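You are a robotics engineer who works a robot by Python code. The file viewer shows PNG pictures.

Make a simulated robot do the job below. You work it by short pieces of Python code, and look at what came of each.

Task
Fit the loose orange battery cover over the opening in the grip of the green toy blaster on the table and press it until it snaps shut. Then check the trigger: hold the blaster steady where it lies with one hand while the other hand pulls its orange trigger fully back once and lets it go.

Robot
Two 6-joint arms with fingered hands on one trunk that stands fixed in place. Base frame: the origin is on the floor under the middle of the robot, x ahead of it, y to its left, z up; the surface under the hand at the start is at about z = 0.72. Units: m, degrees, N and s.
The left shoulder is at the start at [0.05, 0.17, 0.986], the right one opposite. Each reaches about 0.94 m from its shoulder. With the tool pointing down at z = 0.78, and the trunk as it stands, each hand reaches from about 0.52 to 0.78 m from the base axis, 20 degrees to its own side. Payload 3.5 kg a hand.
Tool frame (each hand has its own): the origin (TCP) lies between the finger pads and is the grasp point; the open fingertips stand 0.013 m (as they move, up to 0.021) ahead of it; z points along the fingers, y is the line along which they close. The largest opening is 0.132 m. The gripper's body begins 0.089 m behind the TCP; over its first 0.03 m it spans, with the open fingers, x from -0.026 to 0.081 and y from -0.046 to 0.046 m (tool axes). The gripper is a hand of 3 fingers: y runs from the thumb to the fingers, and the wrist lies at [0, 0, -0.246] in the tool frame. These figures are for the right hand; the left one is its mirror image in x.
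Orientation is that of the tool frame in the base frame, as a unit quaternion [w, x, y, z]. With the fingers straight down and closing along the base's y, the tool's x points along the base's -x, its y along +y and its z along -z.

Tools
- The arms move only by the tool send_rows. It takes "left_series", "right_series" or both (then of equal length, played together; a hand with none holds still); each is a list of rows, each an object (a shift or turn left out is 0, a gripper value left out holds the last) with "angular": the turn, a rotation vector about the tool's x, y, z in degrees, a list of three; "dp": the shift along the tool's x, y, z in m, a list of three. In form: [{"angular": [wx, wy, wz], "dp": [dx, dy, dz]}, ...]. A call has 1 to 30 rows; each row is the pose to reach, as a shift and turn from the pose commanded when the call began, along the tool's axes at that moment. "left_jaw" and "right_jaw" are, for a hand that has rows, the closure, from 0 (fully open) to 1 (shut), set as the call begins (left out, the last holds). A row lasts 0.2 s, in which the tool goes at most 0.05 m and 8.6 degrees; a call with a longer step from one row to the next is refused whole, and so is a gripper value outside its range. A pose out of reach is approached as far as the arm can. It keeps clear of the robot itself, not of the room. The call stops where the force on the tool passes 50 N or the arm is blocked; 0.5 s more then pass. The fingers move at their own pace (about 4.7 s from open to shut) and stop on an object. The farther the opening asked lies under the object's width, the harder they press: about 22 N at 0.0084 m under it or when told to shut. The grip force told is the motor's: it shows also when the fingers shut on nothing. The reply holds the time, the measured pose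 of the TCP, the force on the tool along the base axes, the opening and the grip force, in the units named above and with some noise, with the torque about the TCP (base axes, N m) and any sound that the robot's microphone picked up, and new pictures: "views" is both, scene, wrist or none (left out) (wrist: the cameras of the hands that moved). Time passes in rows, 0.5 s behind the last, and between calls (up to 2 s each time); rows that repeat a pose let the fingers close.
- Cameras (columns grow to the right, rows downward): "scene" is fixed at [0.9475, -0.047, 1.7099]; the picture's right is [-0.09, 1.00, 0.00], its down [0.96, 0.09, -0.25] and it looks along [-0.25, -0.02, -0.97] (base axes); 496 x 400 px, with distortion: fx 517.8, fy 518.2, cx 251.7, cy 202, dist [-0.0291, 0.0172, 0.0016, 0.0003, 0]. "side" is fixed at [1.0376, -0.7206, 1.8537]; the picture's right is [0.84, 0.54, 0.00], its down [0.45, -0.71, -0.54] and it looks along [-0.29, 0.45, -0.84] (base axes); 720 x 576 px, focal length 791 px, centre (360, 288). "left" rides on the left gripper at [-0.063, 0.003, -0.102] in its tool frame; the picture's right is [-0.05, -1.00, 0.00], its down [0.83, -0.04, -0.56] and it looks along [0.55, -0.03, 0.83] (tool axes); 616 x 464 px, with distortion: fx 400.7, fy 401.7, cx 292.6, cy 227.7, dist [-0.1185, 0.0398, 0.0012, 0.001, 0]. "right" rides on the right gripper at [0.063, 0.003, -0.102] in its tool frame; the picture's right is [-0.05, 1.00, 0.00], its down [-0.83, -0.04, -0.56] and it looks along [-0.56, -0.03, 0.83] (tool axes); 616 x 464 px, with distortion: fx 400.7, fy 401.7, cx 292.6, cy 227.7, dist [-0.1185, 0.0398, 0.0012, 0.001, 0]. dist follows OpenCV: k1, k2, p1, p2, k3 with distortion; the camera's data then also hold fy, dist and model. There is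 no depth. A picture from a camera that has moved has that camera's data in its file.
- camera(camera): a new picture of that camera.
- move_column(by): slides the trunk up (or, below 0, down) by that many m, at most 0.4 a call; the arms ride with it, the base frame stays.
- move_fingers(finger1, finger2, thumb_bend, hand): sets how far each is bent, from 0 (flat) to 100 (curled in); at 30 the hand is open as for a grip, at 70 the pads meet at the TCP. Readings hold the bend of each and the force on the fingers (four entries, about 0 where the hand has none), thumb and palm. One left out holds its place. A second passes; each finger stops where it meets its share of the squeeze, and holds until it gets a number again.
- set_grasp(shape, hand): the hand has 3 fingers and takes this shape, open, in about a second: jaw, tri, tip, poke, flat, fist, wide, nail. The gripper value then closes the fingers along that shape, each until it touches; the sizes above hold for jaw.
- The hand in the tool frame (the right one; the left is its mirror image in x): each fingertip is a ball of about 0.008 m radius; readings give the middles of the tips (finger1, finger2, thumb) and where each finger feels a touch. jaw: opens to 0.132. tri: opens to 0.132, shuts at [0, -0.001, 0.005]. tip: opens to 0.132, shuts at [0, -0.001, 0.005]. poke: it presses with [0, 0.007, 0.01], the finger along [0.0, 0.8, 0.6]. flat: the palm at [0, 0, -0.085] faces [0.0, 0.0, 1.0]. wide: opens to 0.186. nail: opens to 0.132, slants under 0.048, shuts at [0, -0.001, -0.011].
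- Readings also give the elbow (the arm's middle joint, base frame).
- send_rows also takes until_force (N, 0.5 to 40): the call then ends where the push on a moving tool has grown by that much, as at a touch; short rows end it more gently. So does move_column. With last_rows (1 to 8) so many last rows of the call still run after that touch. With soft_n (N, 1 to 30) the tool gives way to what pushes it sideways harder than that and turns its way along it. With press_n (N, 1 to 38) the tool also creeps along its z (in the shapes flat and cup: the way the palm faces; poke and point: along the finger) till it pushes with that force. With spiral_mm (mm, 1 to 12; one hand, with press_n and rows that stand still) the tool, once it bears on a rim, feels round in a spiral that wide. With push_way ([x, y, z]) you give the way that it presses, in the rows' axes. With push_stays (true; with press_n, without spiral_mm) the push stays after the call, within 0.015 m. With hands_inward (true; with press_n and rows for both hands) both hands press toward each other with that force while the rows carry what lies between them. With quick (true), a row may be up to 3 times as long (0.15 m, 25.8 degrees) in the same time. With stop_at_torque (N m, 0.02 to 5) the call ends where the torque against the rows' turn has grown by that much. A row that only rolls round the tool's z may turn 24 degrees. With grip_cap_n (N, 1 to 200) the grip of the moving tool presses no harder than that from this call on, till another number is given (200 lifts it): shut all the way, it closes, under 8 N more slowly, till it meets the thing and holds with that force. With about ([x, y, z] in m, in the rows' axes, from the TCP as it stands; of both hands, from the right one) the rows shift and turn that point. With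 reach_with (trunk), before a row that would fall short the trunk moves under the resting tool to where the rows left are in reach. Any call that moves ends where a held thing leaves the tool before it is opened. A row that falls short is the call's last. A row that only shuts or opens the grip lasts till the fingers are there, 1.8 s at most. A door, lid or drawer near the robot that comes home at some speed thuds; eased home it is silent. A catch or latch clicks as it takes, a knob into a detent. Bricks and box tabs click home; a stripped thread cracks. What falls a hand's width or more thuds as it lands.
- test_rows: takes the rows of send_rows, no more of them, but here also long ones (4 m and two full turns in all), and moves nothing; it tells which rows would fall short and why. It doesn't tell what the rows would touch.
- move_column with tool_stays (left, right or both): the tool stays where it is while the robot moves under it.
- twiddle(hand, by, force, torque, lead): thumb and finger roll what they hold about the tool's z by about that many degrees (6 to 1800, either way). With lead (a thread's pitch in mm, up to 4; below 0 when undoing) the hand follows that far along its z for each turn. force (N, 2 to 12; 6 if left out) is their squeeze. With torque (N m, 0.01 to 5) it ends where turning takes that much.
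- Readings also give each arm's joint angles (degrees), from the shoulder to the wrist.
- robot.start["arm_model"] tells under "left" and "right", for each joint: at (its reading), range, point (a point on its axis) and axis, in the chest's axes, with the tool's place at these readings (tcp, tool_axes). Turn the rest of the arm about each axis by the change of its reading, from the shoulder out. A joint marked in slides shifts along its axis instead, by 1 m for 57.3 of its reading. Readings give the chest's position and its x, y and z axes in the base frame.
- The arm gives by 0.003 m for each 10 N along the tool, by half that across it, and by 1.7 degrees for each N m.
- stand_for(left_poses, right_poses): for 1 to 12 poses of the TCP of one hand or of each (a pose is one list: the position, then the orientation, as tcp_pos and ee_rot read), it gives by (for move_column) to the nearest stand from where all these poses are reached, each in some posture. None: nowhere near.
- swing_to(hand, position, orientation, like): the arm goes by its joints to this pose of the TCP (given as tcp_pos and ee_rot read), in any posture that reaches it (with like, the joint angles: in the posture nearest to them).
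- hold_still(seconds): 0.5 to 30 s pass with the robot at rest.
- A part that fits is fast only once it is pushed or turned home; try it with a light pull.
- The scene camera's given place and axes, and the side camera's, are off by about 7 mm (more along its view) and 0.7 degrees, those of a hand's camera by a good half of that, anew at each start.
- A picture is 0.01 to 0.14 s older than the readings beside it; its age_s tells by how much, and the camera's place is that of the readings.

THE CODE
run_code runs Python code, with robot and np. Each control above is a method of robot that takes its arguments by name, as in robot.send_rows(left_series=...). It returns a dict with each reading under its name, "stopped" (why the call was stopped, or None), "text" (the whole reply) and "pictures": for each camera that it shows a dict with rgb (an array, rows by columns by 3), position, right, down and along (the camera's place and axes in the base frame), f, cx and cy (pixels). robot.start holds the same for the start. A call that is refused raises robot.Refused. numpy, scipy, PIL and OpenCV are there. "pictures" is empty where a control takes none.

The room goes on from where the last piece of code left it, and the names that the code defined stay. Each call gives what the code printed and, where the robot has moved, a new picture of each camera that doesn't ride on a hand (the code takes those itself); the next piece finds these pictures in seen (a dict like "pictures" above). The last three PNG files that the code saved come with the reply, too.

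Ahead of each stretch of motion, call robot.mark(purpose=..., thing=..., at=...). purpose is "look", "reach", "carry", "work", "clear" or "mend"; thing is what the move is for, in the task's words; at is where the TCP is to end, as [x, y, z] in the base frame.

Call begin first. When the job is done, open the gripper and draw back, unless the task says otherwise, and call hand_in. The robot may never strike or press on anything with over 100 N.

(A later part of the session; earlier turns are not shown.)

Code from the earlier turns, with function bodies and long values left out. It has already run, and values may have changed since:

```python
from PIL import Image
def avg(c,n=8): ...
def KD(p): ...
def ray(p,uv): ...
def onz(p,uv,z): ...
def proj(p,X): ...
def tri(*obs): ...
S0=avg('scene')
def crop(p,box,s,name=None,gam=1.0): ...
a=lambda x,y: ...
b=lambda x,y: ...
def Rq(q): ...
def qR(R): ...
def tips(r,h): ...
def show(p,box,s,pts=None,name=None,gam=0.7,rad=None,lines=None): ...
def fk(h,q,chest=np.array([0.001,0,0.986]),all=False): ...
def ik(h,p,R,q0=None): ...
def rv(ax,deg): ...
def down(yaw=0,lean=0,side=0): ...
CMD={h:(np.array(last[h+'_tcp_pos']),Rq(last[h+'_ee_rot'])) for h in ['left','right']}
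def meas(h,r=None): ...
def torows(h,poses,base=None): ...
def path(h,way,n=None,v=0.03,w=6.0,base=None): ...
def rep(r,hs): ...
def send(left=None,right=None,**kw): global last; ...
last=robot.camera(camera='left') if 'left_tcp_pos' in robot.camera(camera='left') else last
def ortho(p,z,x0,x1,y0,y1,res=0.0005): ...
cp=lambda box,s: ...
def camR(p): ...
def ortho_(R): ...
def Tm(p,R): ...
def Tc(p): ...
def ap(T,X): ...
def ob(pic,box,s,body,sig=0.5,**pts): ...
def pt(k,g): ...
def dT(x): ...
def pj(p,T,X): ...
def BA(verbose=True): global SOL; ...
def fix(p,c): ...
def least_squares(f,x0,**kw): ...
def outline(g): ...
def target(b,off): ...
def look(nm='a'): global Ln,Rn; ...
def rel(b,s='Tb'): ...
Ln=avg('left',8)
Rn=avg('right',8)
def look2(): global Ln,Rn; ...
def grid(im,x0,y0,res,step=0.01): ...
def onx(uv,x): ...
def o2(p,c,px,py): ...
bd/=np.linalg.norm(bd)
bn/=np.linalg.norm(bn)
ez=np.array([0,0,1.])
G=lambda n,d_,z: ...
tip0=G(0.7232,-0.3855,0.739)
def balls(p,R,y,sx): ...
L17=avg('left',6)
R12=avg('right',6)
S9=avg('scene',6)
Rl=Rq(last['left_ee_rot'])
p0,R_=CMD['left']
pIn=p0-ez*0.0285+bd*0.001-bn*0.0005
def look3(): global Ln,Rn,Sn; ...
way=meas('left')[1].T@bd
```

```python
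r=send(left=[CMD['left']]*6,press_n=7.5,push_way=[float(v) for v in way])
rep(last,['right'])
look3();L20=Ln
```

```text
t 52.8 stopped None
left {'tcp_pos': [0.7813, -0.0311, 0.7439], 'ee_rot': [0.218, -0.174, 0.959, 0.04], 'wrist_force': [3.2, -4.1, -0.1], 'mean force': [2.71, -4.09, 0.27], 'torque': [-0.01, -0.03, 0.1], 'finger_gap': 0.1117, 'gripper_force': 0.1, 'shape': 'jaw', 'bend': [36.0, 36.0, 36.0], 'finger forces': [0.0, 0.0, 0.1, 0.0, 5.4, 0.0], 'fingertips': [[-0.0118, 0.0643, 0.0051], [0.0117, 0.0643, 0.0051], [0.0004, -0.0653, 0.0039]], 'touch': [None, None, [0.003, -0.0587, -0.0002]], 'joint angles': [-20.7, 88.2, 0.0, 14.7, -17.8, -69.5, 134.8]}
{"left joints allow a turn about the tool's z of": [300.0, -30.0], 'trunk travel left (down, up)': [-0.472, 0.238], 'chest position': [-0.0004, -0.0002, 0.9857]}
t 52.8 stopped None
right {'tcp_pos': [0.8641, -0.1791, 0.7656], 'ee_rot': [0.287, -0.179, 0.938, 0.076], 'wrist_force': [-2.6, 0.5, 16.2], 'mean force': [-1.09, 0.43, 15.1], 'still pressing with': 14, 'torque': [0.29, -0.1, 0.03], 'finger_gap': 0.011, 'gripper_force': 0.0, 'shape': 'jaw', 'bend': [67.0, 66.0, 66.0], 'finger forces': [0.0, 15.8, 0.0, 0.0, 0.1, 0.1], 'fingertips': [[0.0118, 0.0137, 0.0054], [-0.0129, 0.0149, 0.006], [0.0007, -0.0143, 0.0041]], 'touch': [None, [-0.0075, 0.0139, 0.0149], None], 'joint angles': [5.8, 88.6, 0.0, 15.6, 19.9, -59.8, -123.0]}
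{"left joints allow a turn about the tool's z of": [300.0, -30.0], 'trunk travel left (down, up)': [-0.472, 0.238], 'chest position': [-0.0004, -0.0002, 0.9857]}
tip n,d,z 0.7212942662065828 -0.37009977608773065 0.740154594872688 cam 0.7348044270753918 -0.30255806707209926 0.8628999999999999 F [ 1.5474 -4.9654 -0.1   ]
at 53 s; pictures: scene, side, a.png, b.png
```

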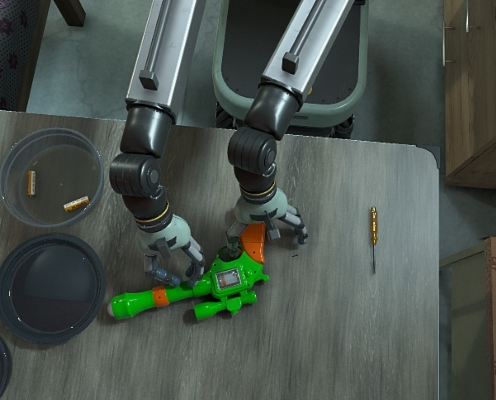

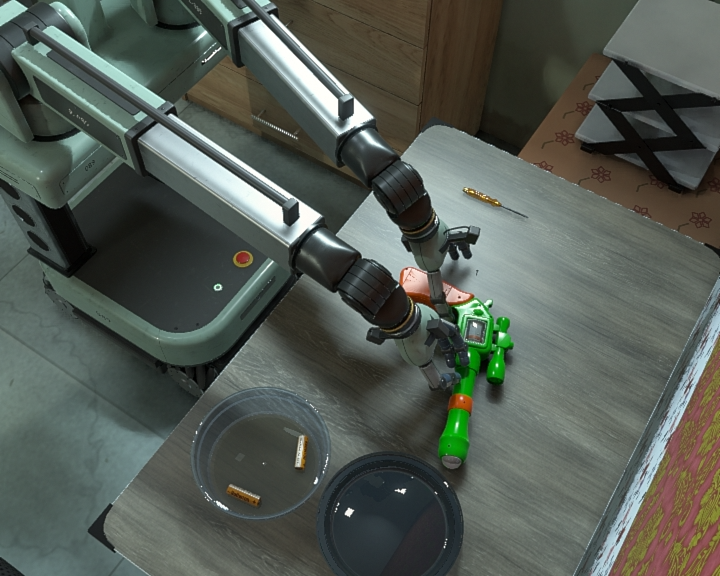

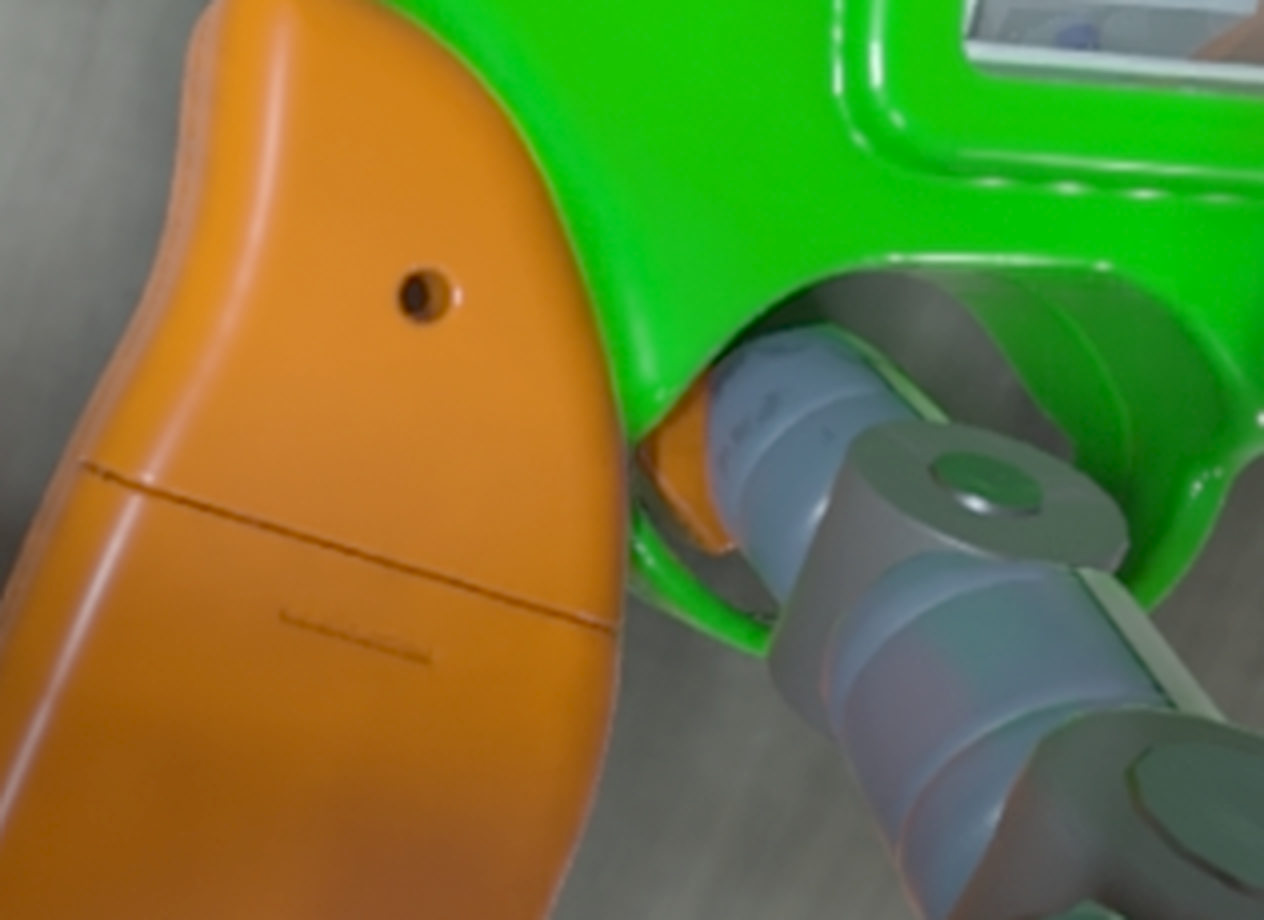

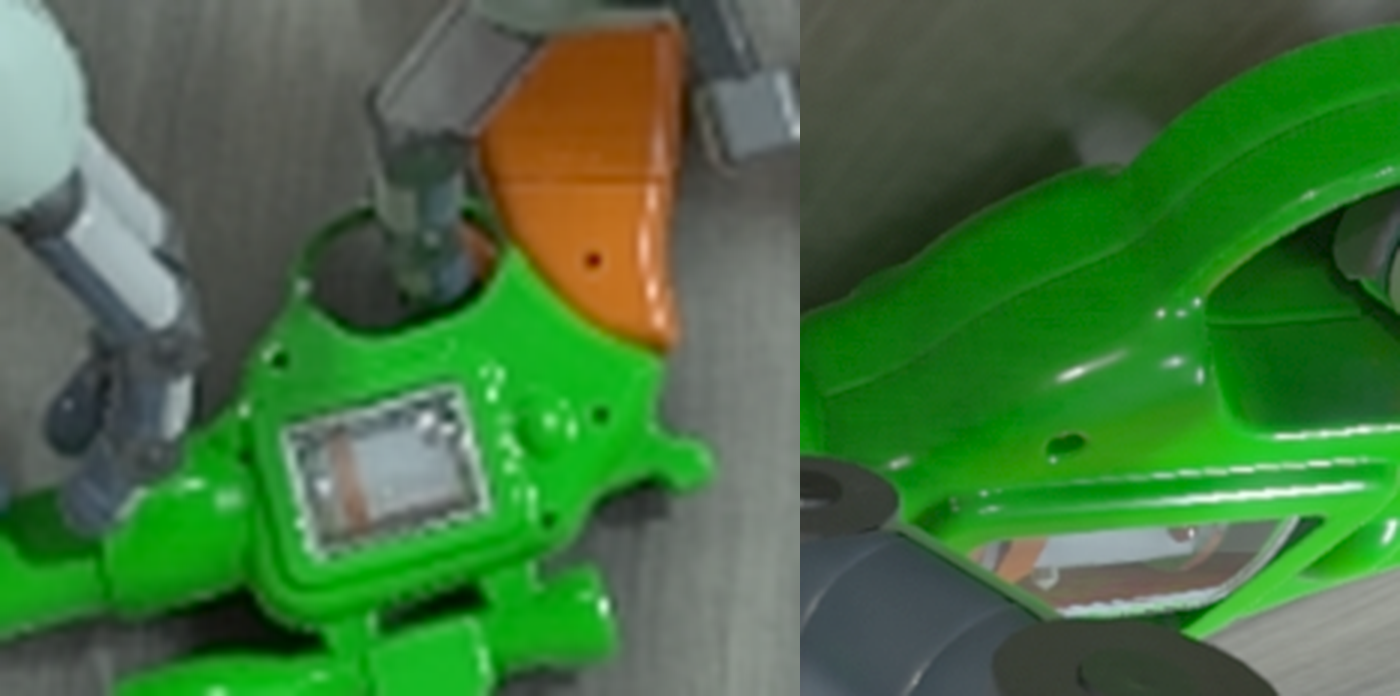

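```python
p0,R_=CMD['left']
robot.mark(purpose='clear',thing='orange trigger',at=list(map(float,p0-bd*0.012+ez*0.04)))
poses=[(p0-bd*a_+ez*b_-bn*c_,R_) for a_,b_,c_ in[(.003,0,0),(.007,0,0),(.0105,0,0),(.012,.002,0),(.012,.009,0),(.012,.02,.001),(.012,.032,.003),(.012,.04,.005)]]
r=send(left=poses)
rep(last,['right'])
look3();L21=Ln
```

```text
t 55.0 stopped None
left {'tcp_pos': [0.7793, -0.0431, 0.7836], 'ee_rot': [0.217, -0.174, 0.96, 0.043], 'wrist_force': [1.3, -0.3, -0.2], 'torque': [-0.01, -0.01, -0.01], 'finger_gap': 0.1111, 'gripper_force': 0.1, 'shape': 'jaw', 'bend': [36.0, 36.0, 37.0], 'finger forces': [0.0, 0.1, 0.1, 0.0, 0.1, 0.0], 'fingertips': [[-0.0118, 0.0643, 0.0051], [0.0117, 0.0643, 0.0051], [-0.0005, -0.0641, 0.005]], 'joint angles': [-21.7, 91.7, 0.0, 14.8, -17.8, -73.2, 134.6]}
{"left joints allow a turn about the tool's z of": [300.0, -30.0], 'trunk travel left (down, up)': [-0.472, 0.238], 'chest position': [-0.0004, 0.0001, 0.9857]}
t 55.0 stopped None
right {'tcp_pos': [0.8631, -0.1785, 0.7653], 'ee_rot': [0.285, -0.18, 0.938, 0.076], 'wrist_force': [-1.3, 2.4, 13.2], 'still pressing with': 14, 'torque': [0.27, -0.12, 0.04], 'finger_gap': 0.0116, 'gripper_force': 0.1, 'shape': 'jaw', 'bend': [67.0, 66.0, 66.0], 'finger forces': [0.1, 13.3, 0.0, 0.0, 0.0, 0.0], 'fingertips': [[0.0118, 0.0137, 0.0054], [-0.0124, 0.0142, 0.0056], [0.0007, -0.0143, 0.0041]], 'touch': [None, [-0.007, 0.0129, 0.0147], None], 'joint angles': [5.7, 88.5, 0.0, 15.7, 19.8, -59.9, -123.0]}
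{"left joints allow a turn about the tool's z of": [300.0, -30.0], 'trunk travel left (down, up)': [-0.472, 0.238], 'chest position': [-0.0004, 0.0001, 0.9857]}
tip n,d,z 0.7165381098107513 -0.3793926887973081 0.778853455287396 cam 0.728582020087405 -0.3128226494443077 0.9028 F [ 1.1105 -0.7394 -0.2   ]
at 55 s; pictures: scene, side, a.png, b.png
```

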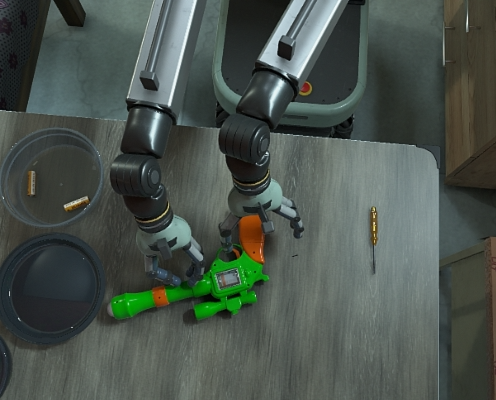

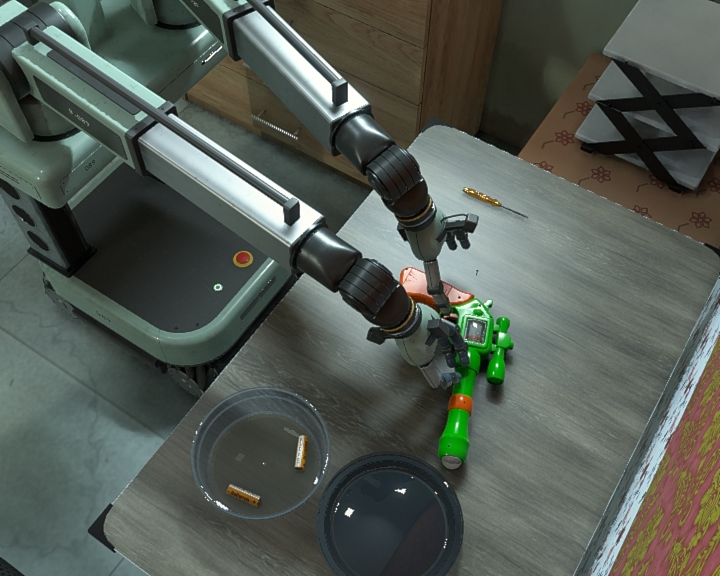

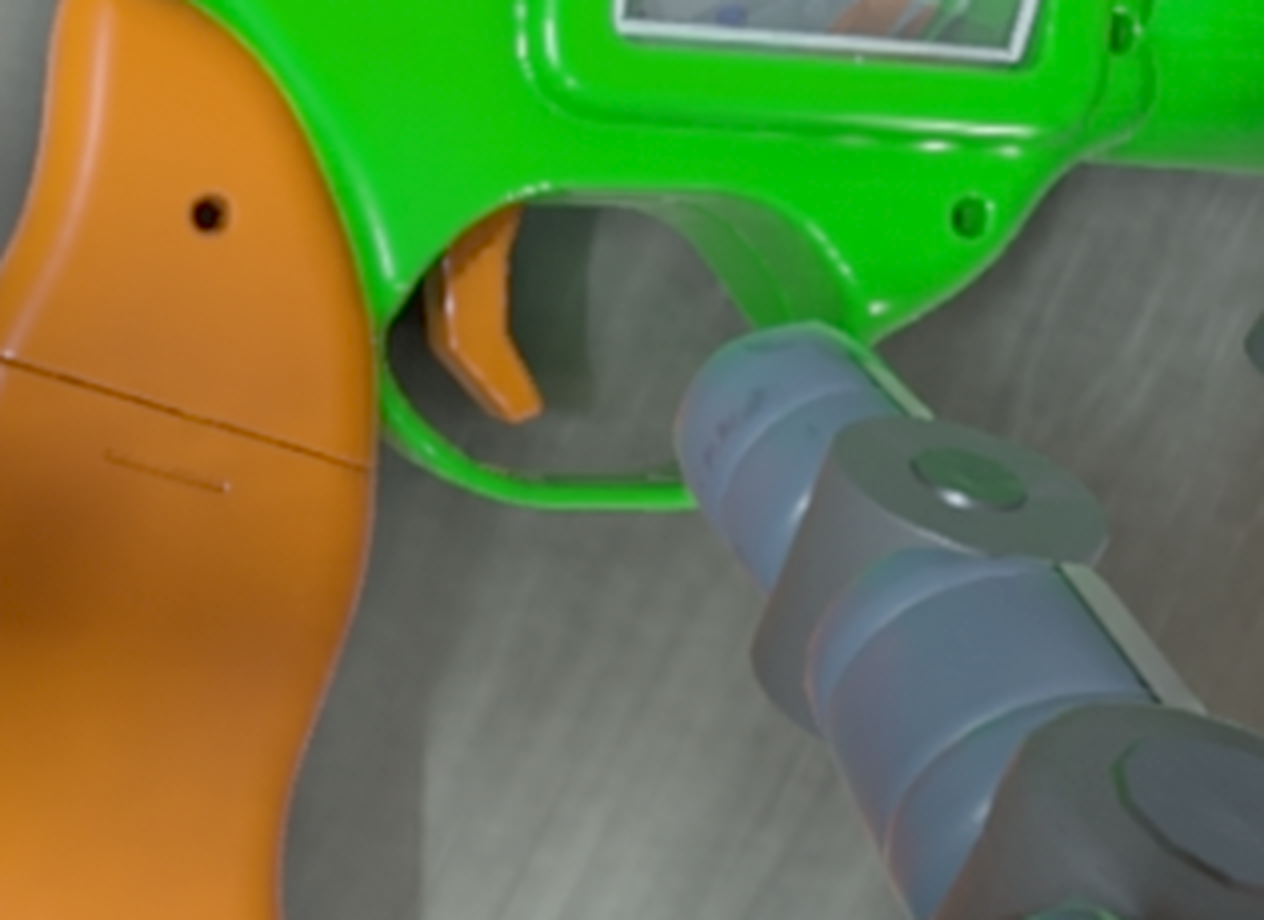

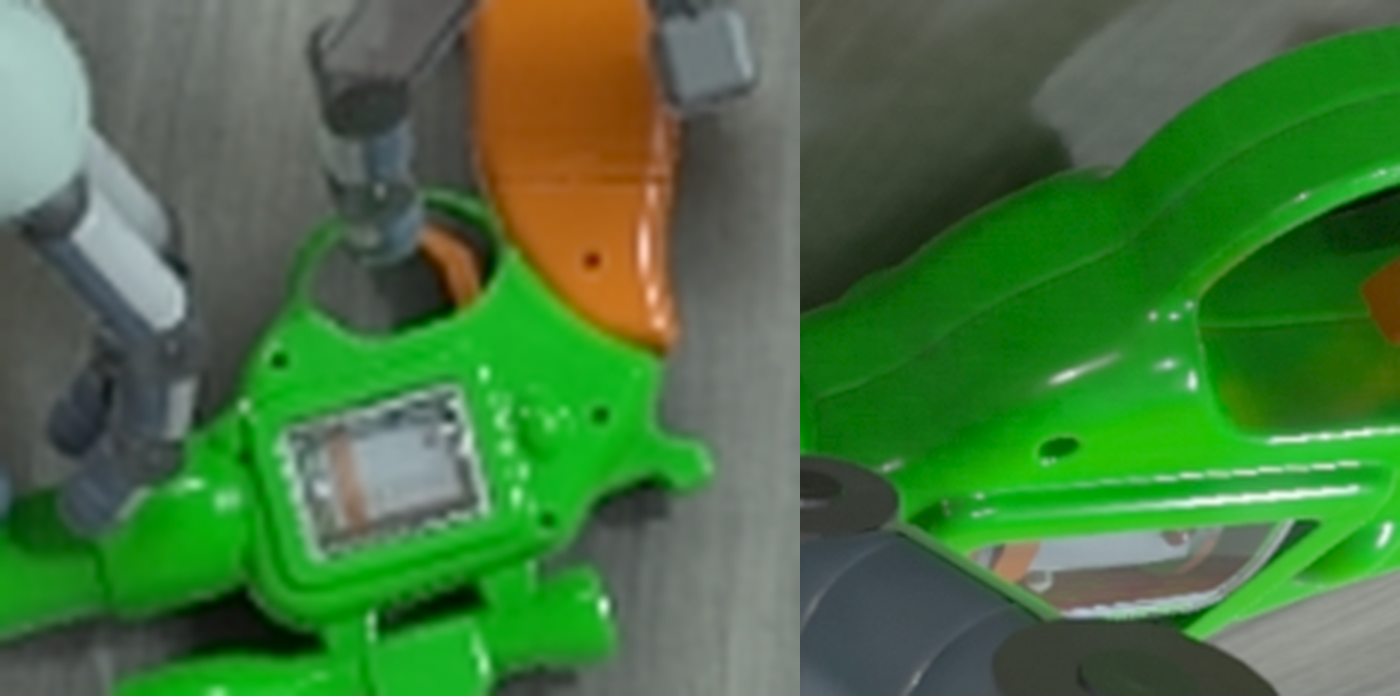

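```python
CMD['right']=meas('right')
pR,RR_=CMD['right'];pL_,RL_=CMD['left']
eR=np.array([0.72,-0.25,0.90]);eL=np.array([0.69,0.11,0.90])
robot.mark(purpose='clear',thing='green toy blaster',at=list(map(float,eR)))
r=send(right=[(pR+ez*d_-bn*d_*0.15,RR_) for d_ in(.004,.011,.022)])
pr=path('right',[(eR,down(5,10))],n=17);pl=path('left',[(eL,down(5,8))],n=17)
t=robot.test_rows(left_series=torows('left',pl),right_series=torows('right',pr));print(t['text'])
if 'short' not in t['text']:
    r=send(left=pl,right=pr,left_jaw=0.0,right_jaw=0.0)
SE=avg('scene');DE=avg('side')
Image.fromarray(np.vstack([crop(S0,(0,120,400,350),3,None,.8),crop(SE,(0,120,400,350),3,None,.8)])).save('a.png')
Image.fromarray(np.hstack([crop(SE,(205,190,275,280),10,None,0.8),crop(DE,(390,255,490,345),10,None,0.8)])).save('b.png')
```

```text
t 56.1 stopped None
right {'tcp_pos': [0.8598, -0.1807, 0.7802], 'ee_rot': [0.28, -0.18, 0.94, 0.073], 'wrist_force': [-0.1, 0.6, 0.4], 'torque': [0.01, 0.01, -0.02], 'finger_gap': 0.0107, 'gripper_force': 0.1, 'shape': 'jaw', 'bend': [67.0, 67.0, 66.0], 'finger forces': [0.0, 0.0, 0.0, 0.0, 0.0, 0.0], 'fingertips': [[0.0118, 0.0137, 0.0054], [-0.0116, 0.0128, 0.005], [0.0007, -0.0143, 0.0041]], 'joint angles': [5.6, 90.0, 0.0, 15.5, 18.9, -61.5, -122.1]}
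{"right joints allow a turn about the tool's z of": [290.0, -50.0], 'trunk travel left (down, up)': [-0.472, 0.238], 'chest position': [-0.001, -0.0001, 0.9848]}
every row is in reach
left fingertips at the last pose, as now bent (base frame): [[0.698, 0.176, 0.897], [0.675, 0.174, 0.894], [0.697, 0.048, 0.895]]
right fingertips at the last pose, as now bent (base frame): [[0.711, -0.236, 0.887], [0.734, -0.235, 0.891], [0.725, -0.263, 0.89]]
t 60.4 stopped None
left {'tcp_pos': [0.6897, 0.1106, 0.9002], 'ee_rot': [0.067, -0.042, 0.997, 0.005], 'wrist_force': [0.7, 0.0, 0.0], 'torque': [0.02, 0.0, -0.04], 'finger_gap': 0.131, 'gripper_force': 0.1, 'shape': 'jaw', 'bend': [30.0, 30.0, 31.0], 'finger forces': [0.1, 0.0, 0.0, 0.1, 0.1, 0.0], 'fingertips': [[-0.0118, 0.0745, 0.0051], [0.0118, 0.0741, 0.0057], [0.0002, -0.0748, 0.0047]], 'joint angles': [-5.9, 104.5, 0.0, 12.1, -1.8, -96.9, 100.4]}
right {'tcp_pos': [0.7225, -0.2489, 0.8952], 'ee_rot': [0.082, -0.042, 0.996, -0.002], 'wrist_force': [-0.1, 0.1, 0.6], 'torque': [0.02, 0.01, 0.04], 'finger_gap': 0.1311, 'gripper_force': 0.0, 'shape': 'jaw', 'bend': [29.0, 30.0, 31.0], 'finger forces': [0.1, 0.0, 0.0, 0.1, 0.0, 0.0], 'fingertips': [[0.012, 0.0739, 0.0069], [-0.0118, 0.0741, 0.0064], [0.0003, -0.0746, 0.0043]], 'joint angles': [7.3, 103.5, 0.0, 13.5, 1.4, -94.2, -101.8]}
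{"left joints allow a turn about the tool's z of": [270.0, -70.0], "right joints allow a turn about the tool's z of": [270.0, -70.0], 'trunk travel left (down, up)': [-0.472, 0.238], 'chest position': [-0.0011, 0.0001, 0.9848]}
at 60 s; pictures: scene, side, a.png, b.png
```

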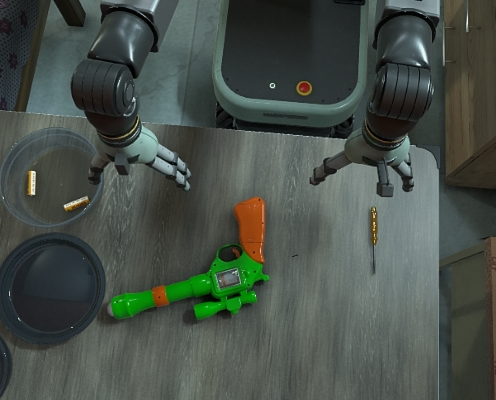

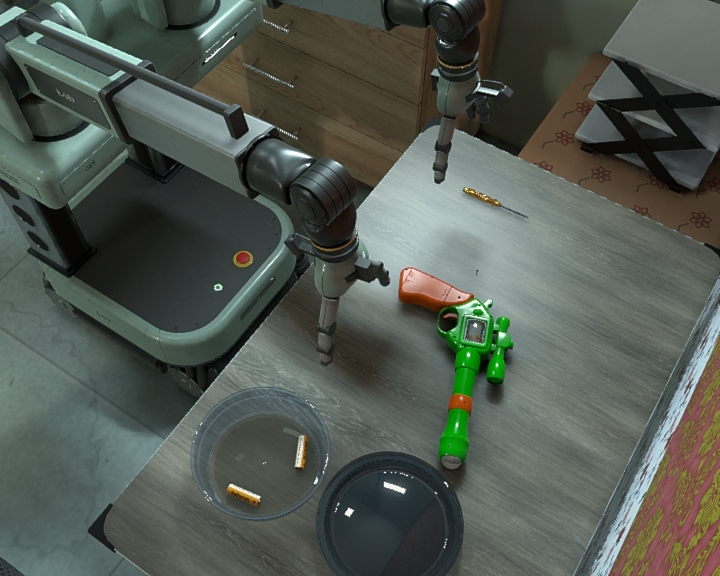

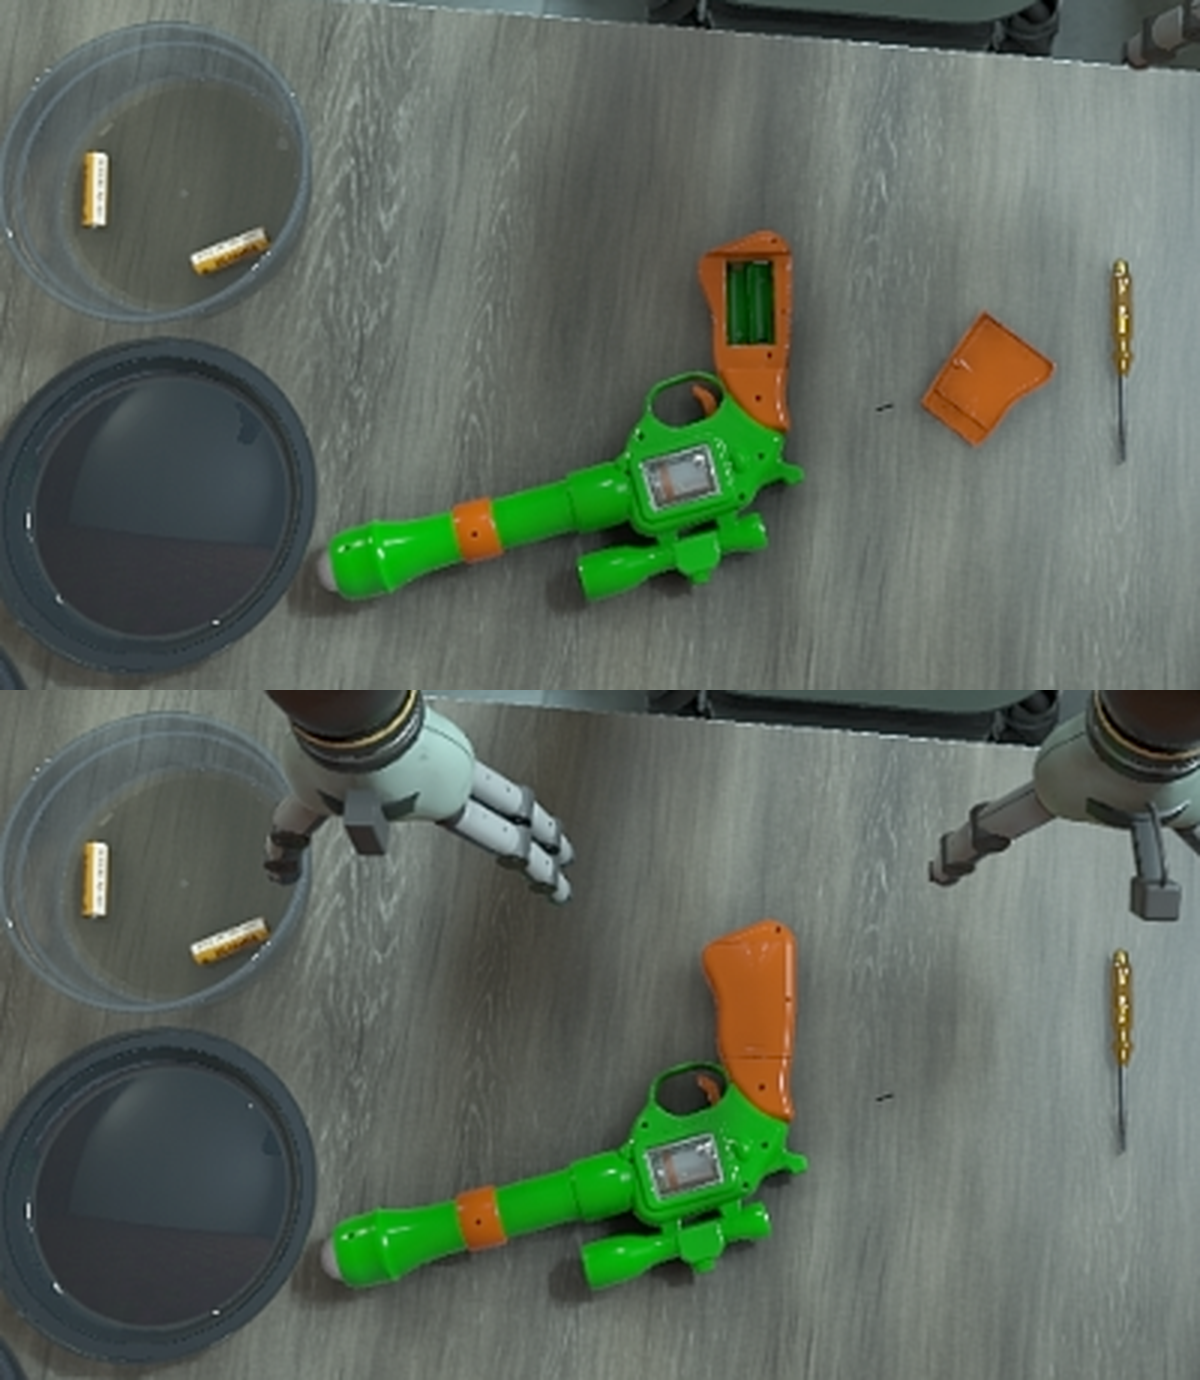

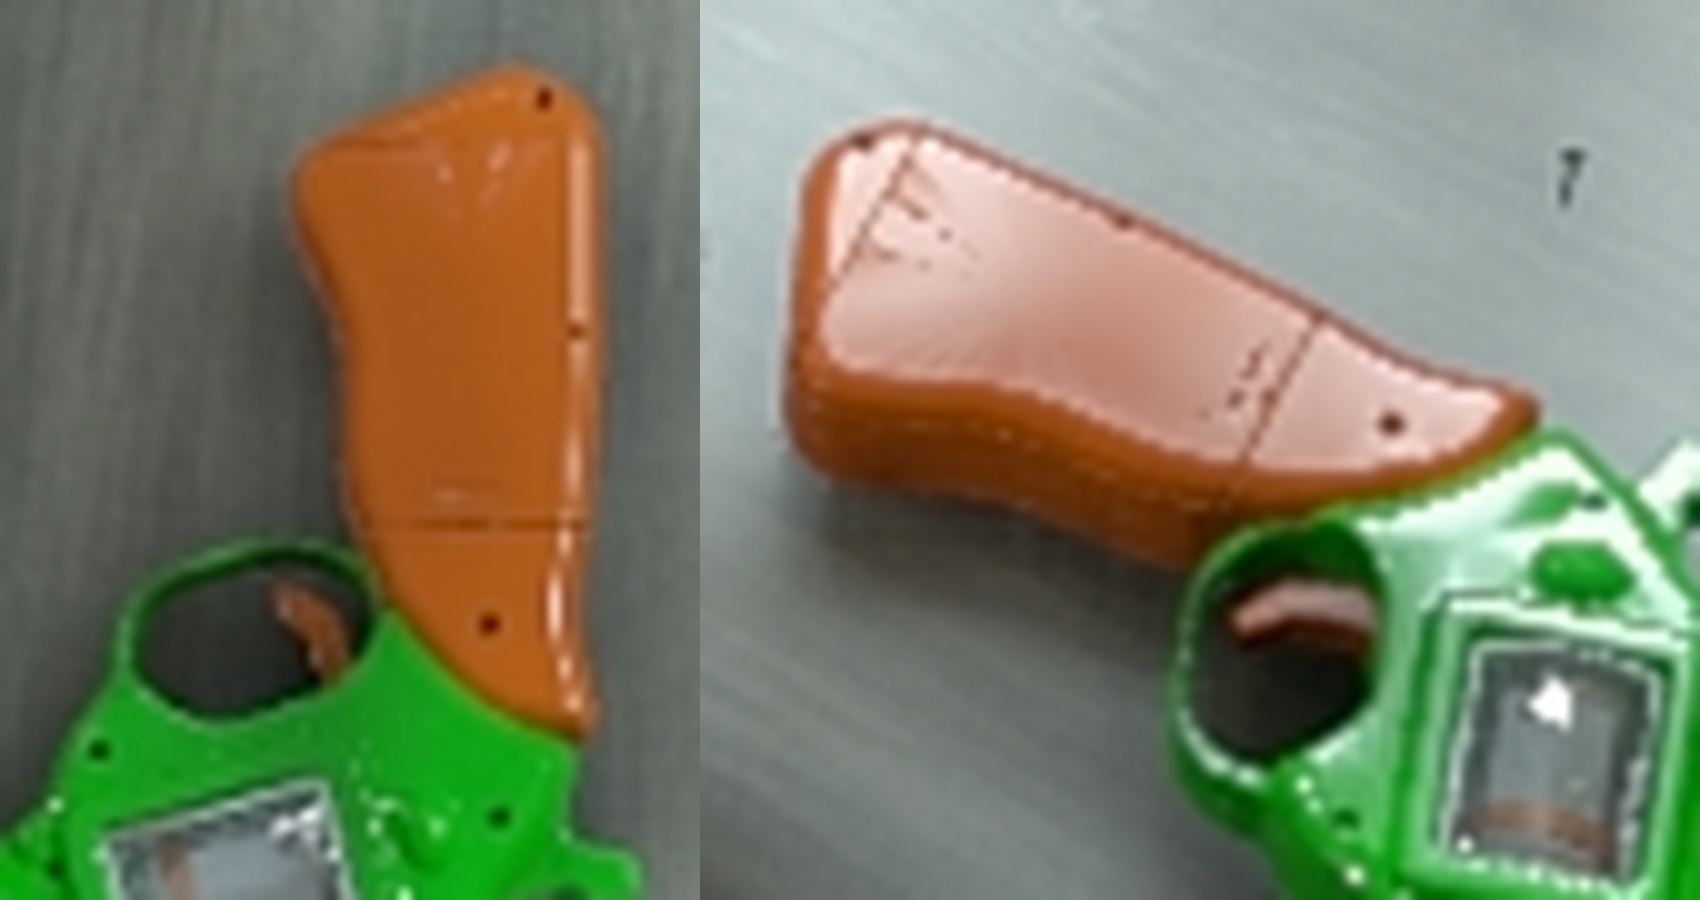

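Request:
hand_in()

```text
Handed in.
```

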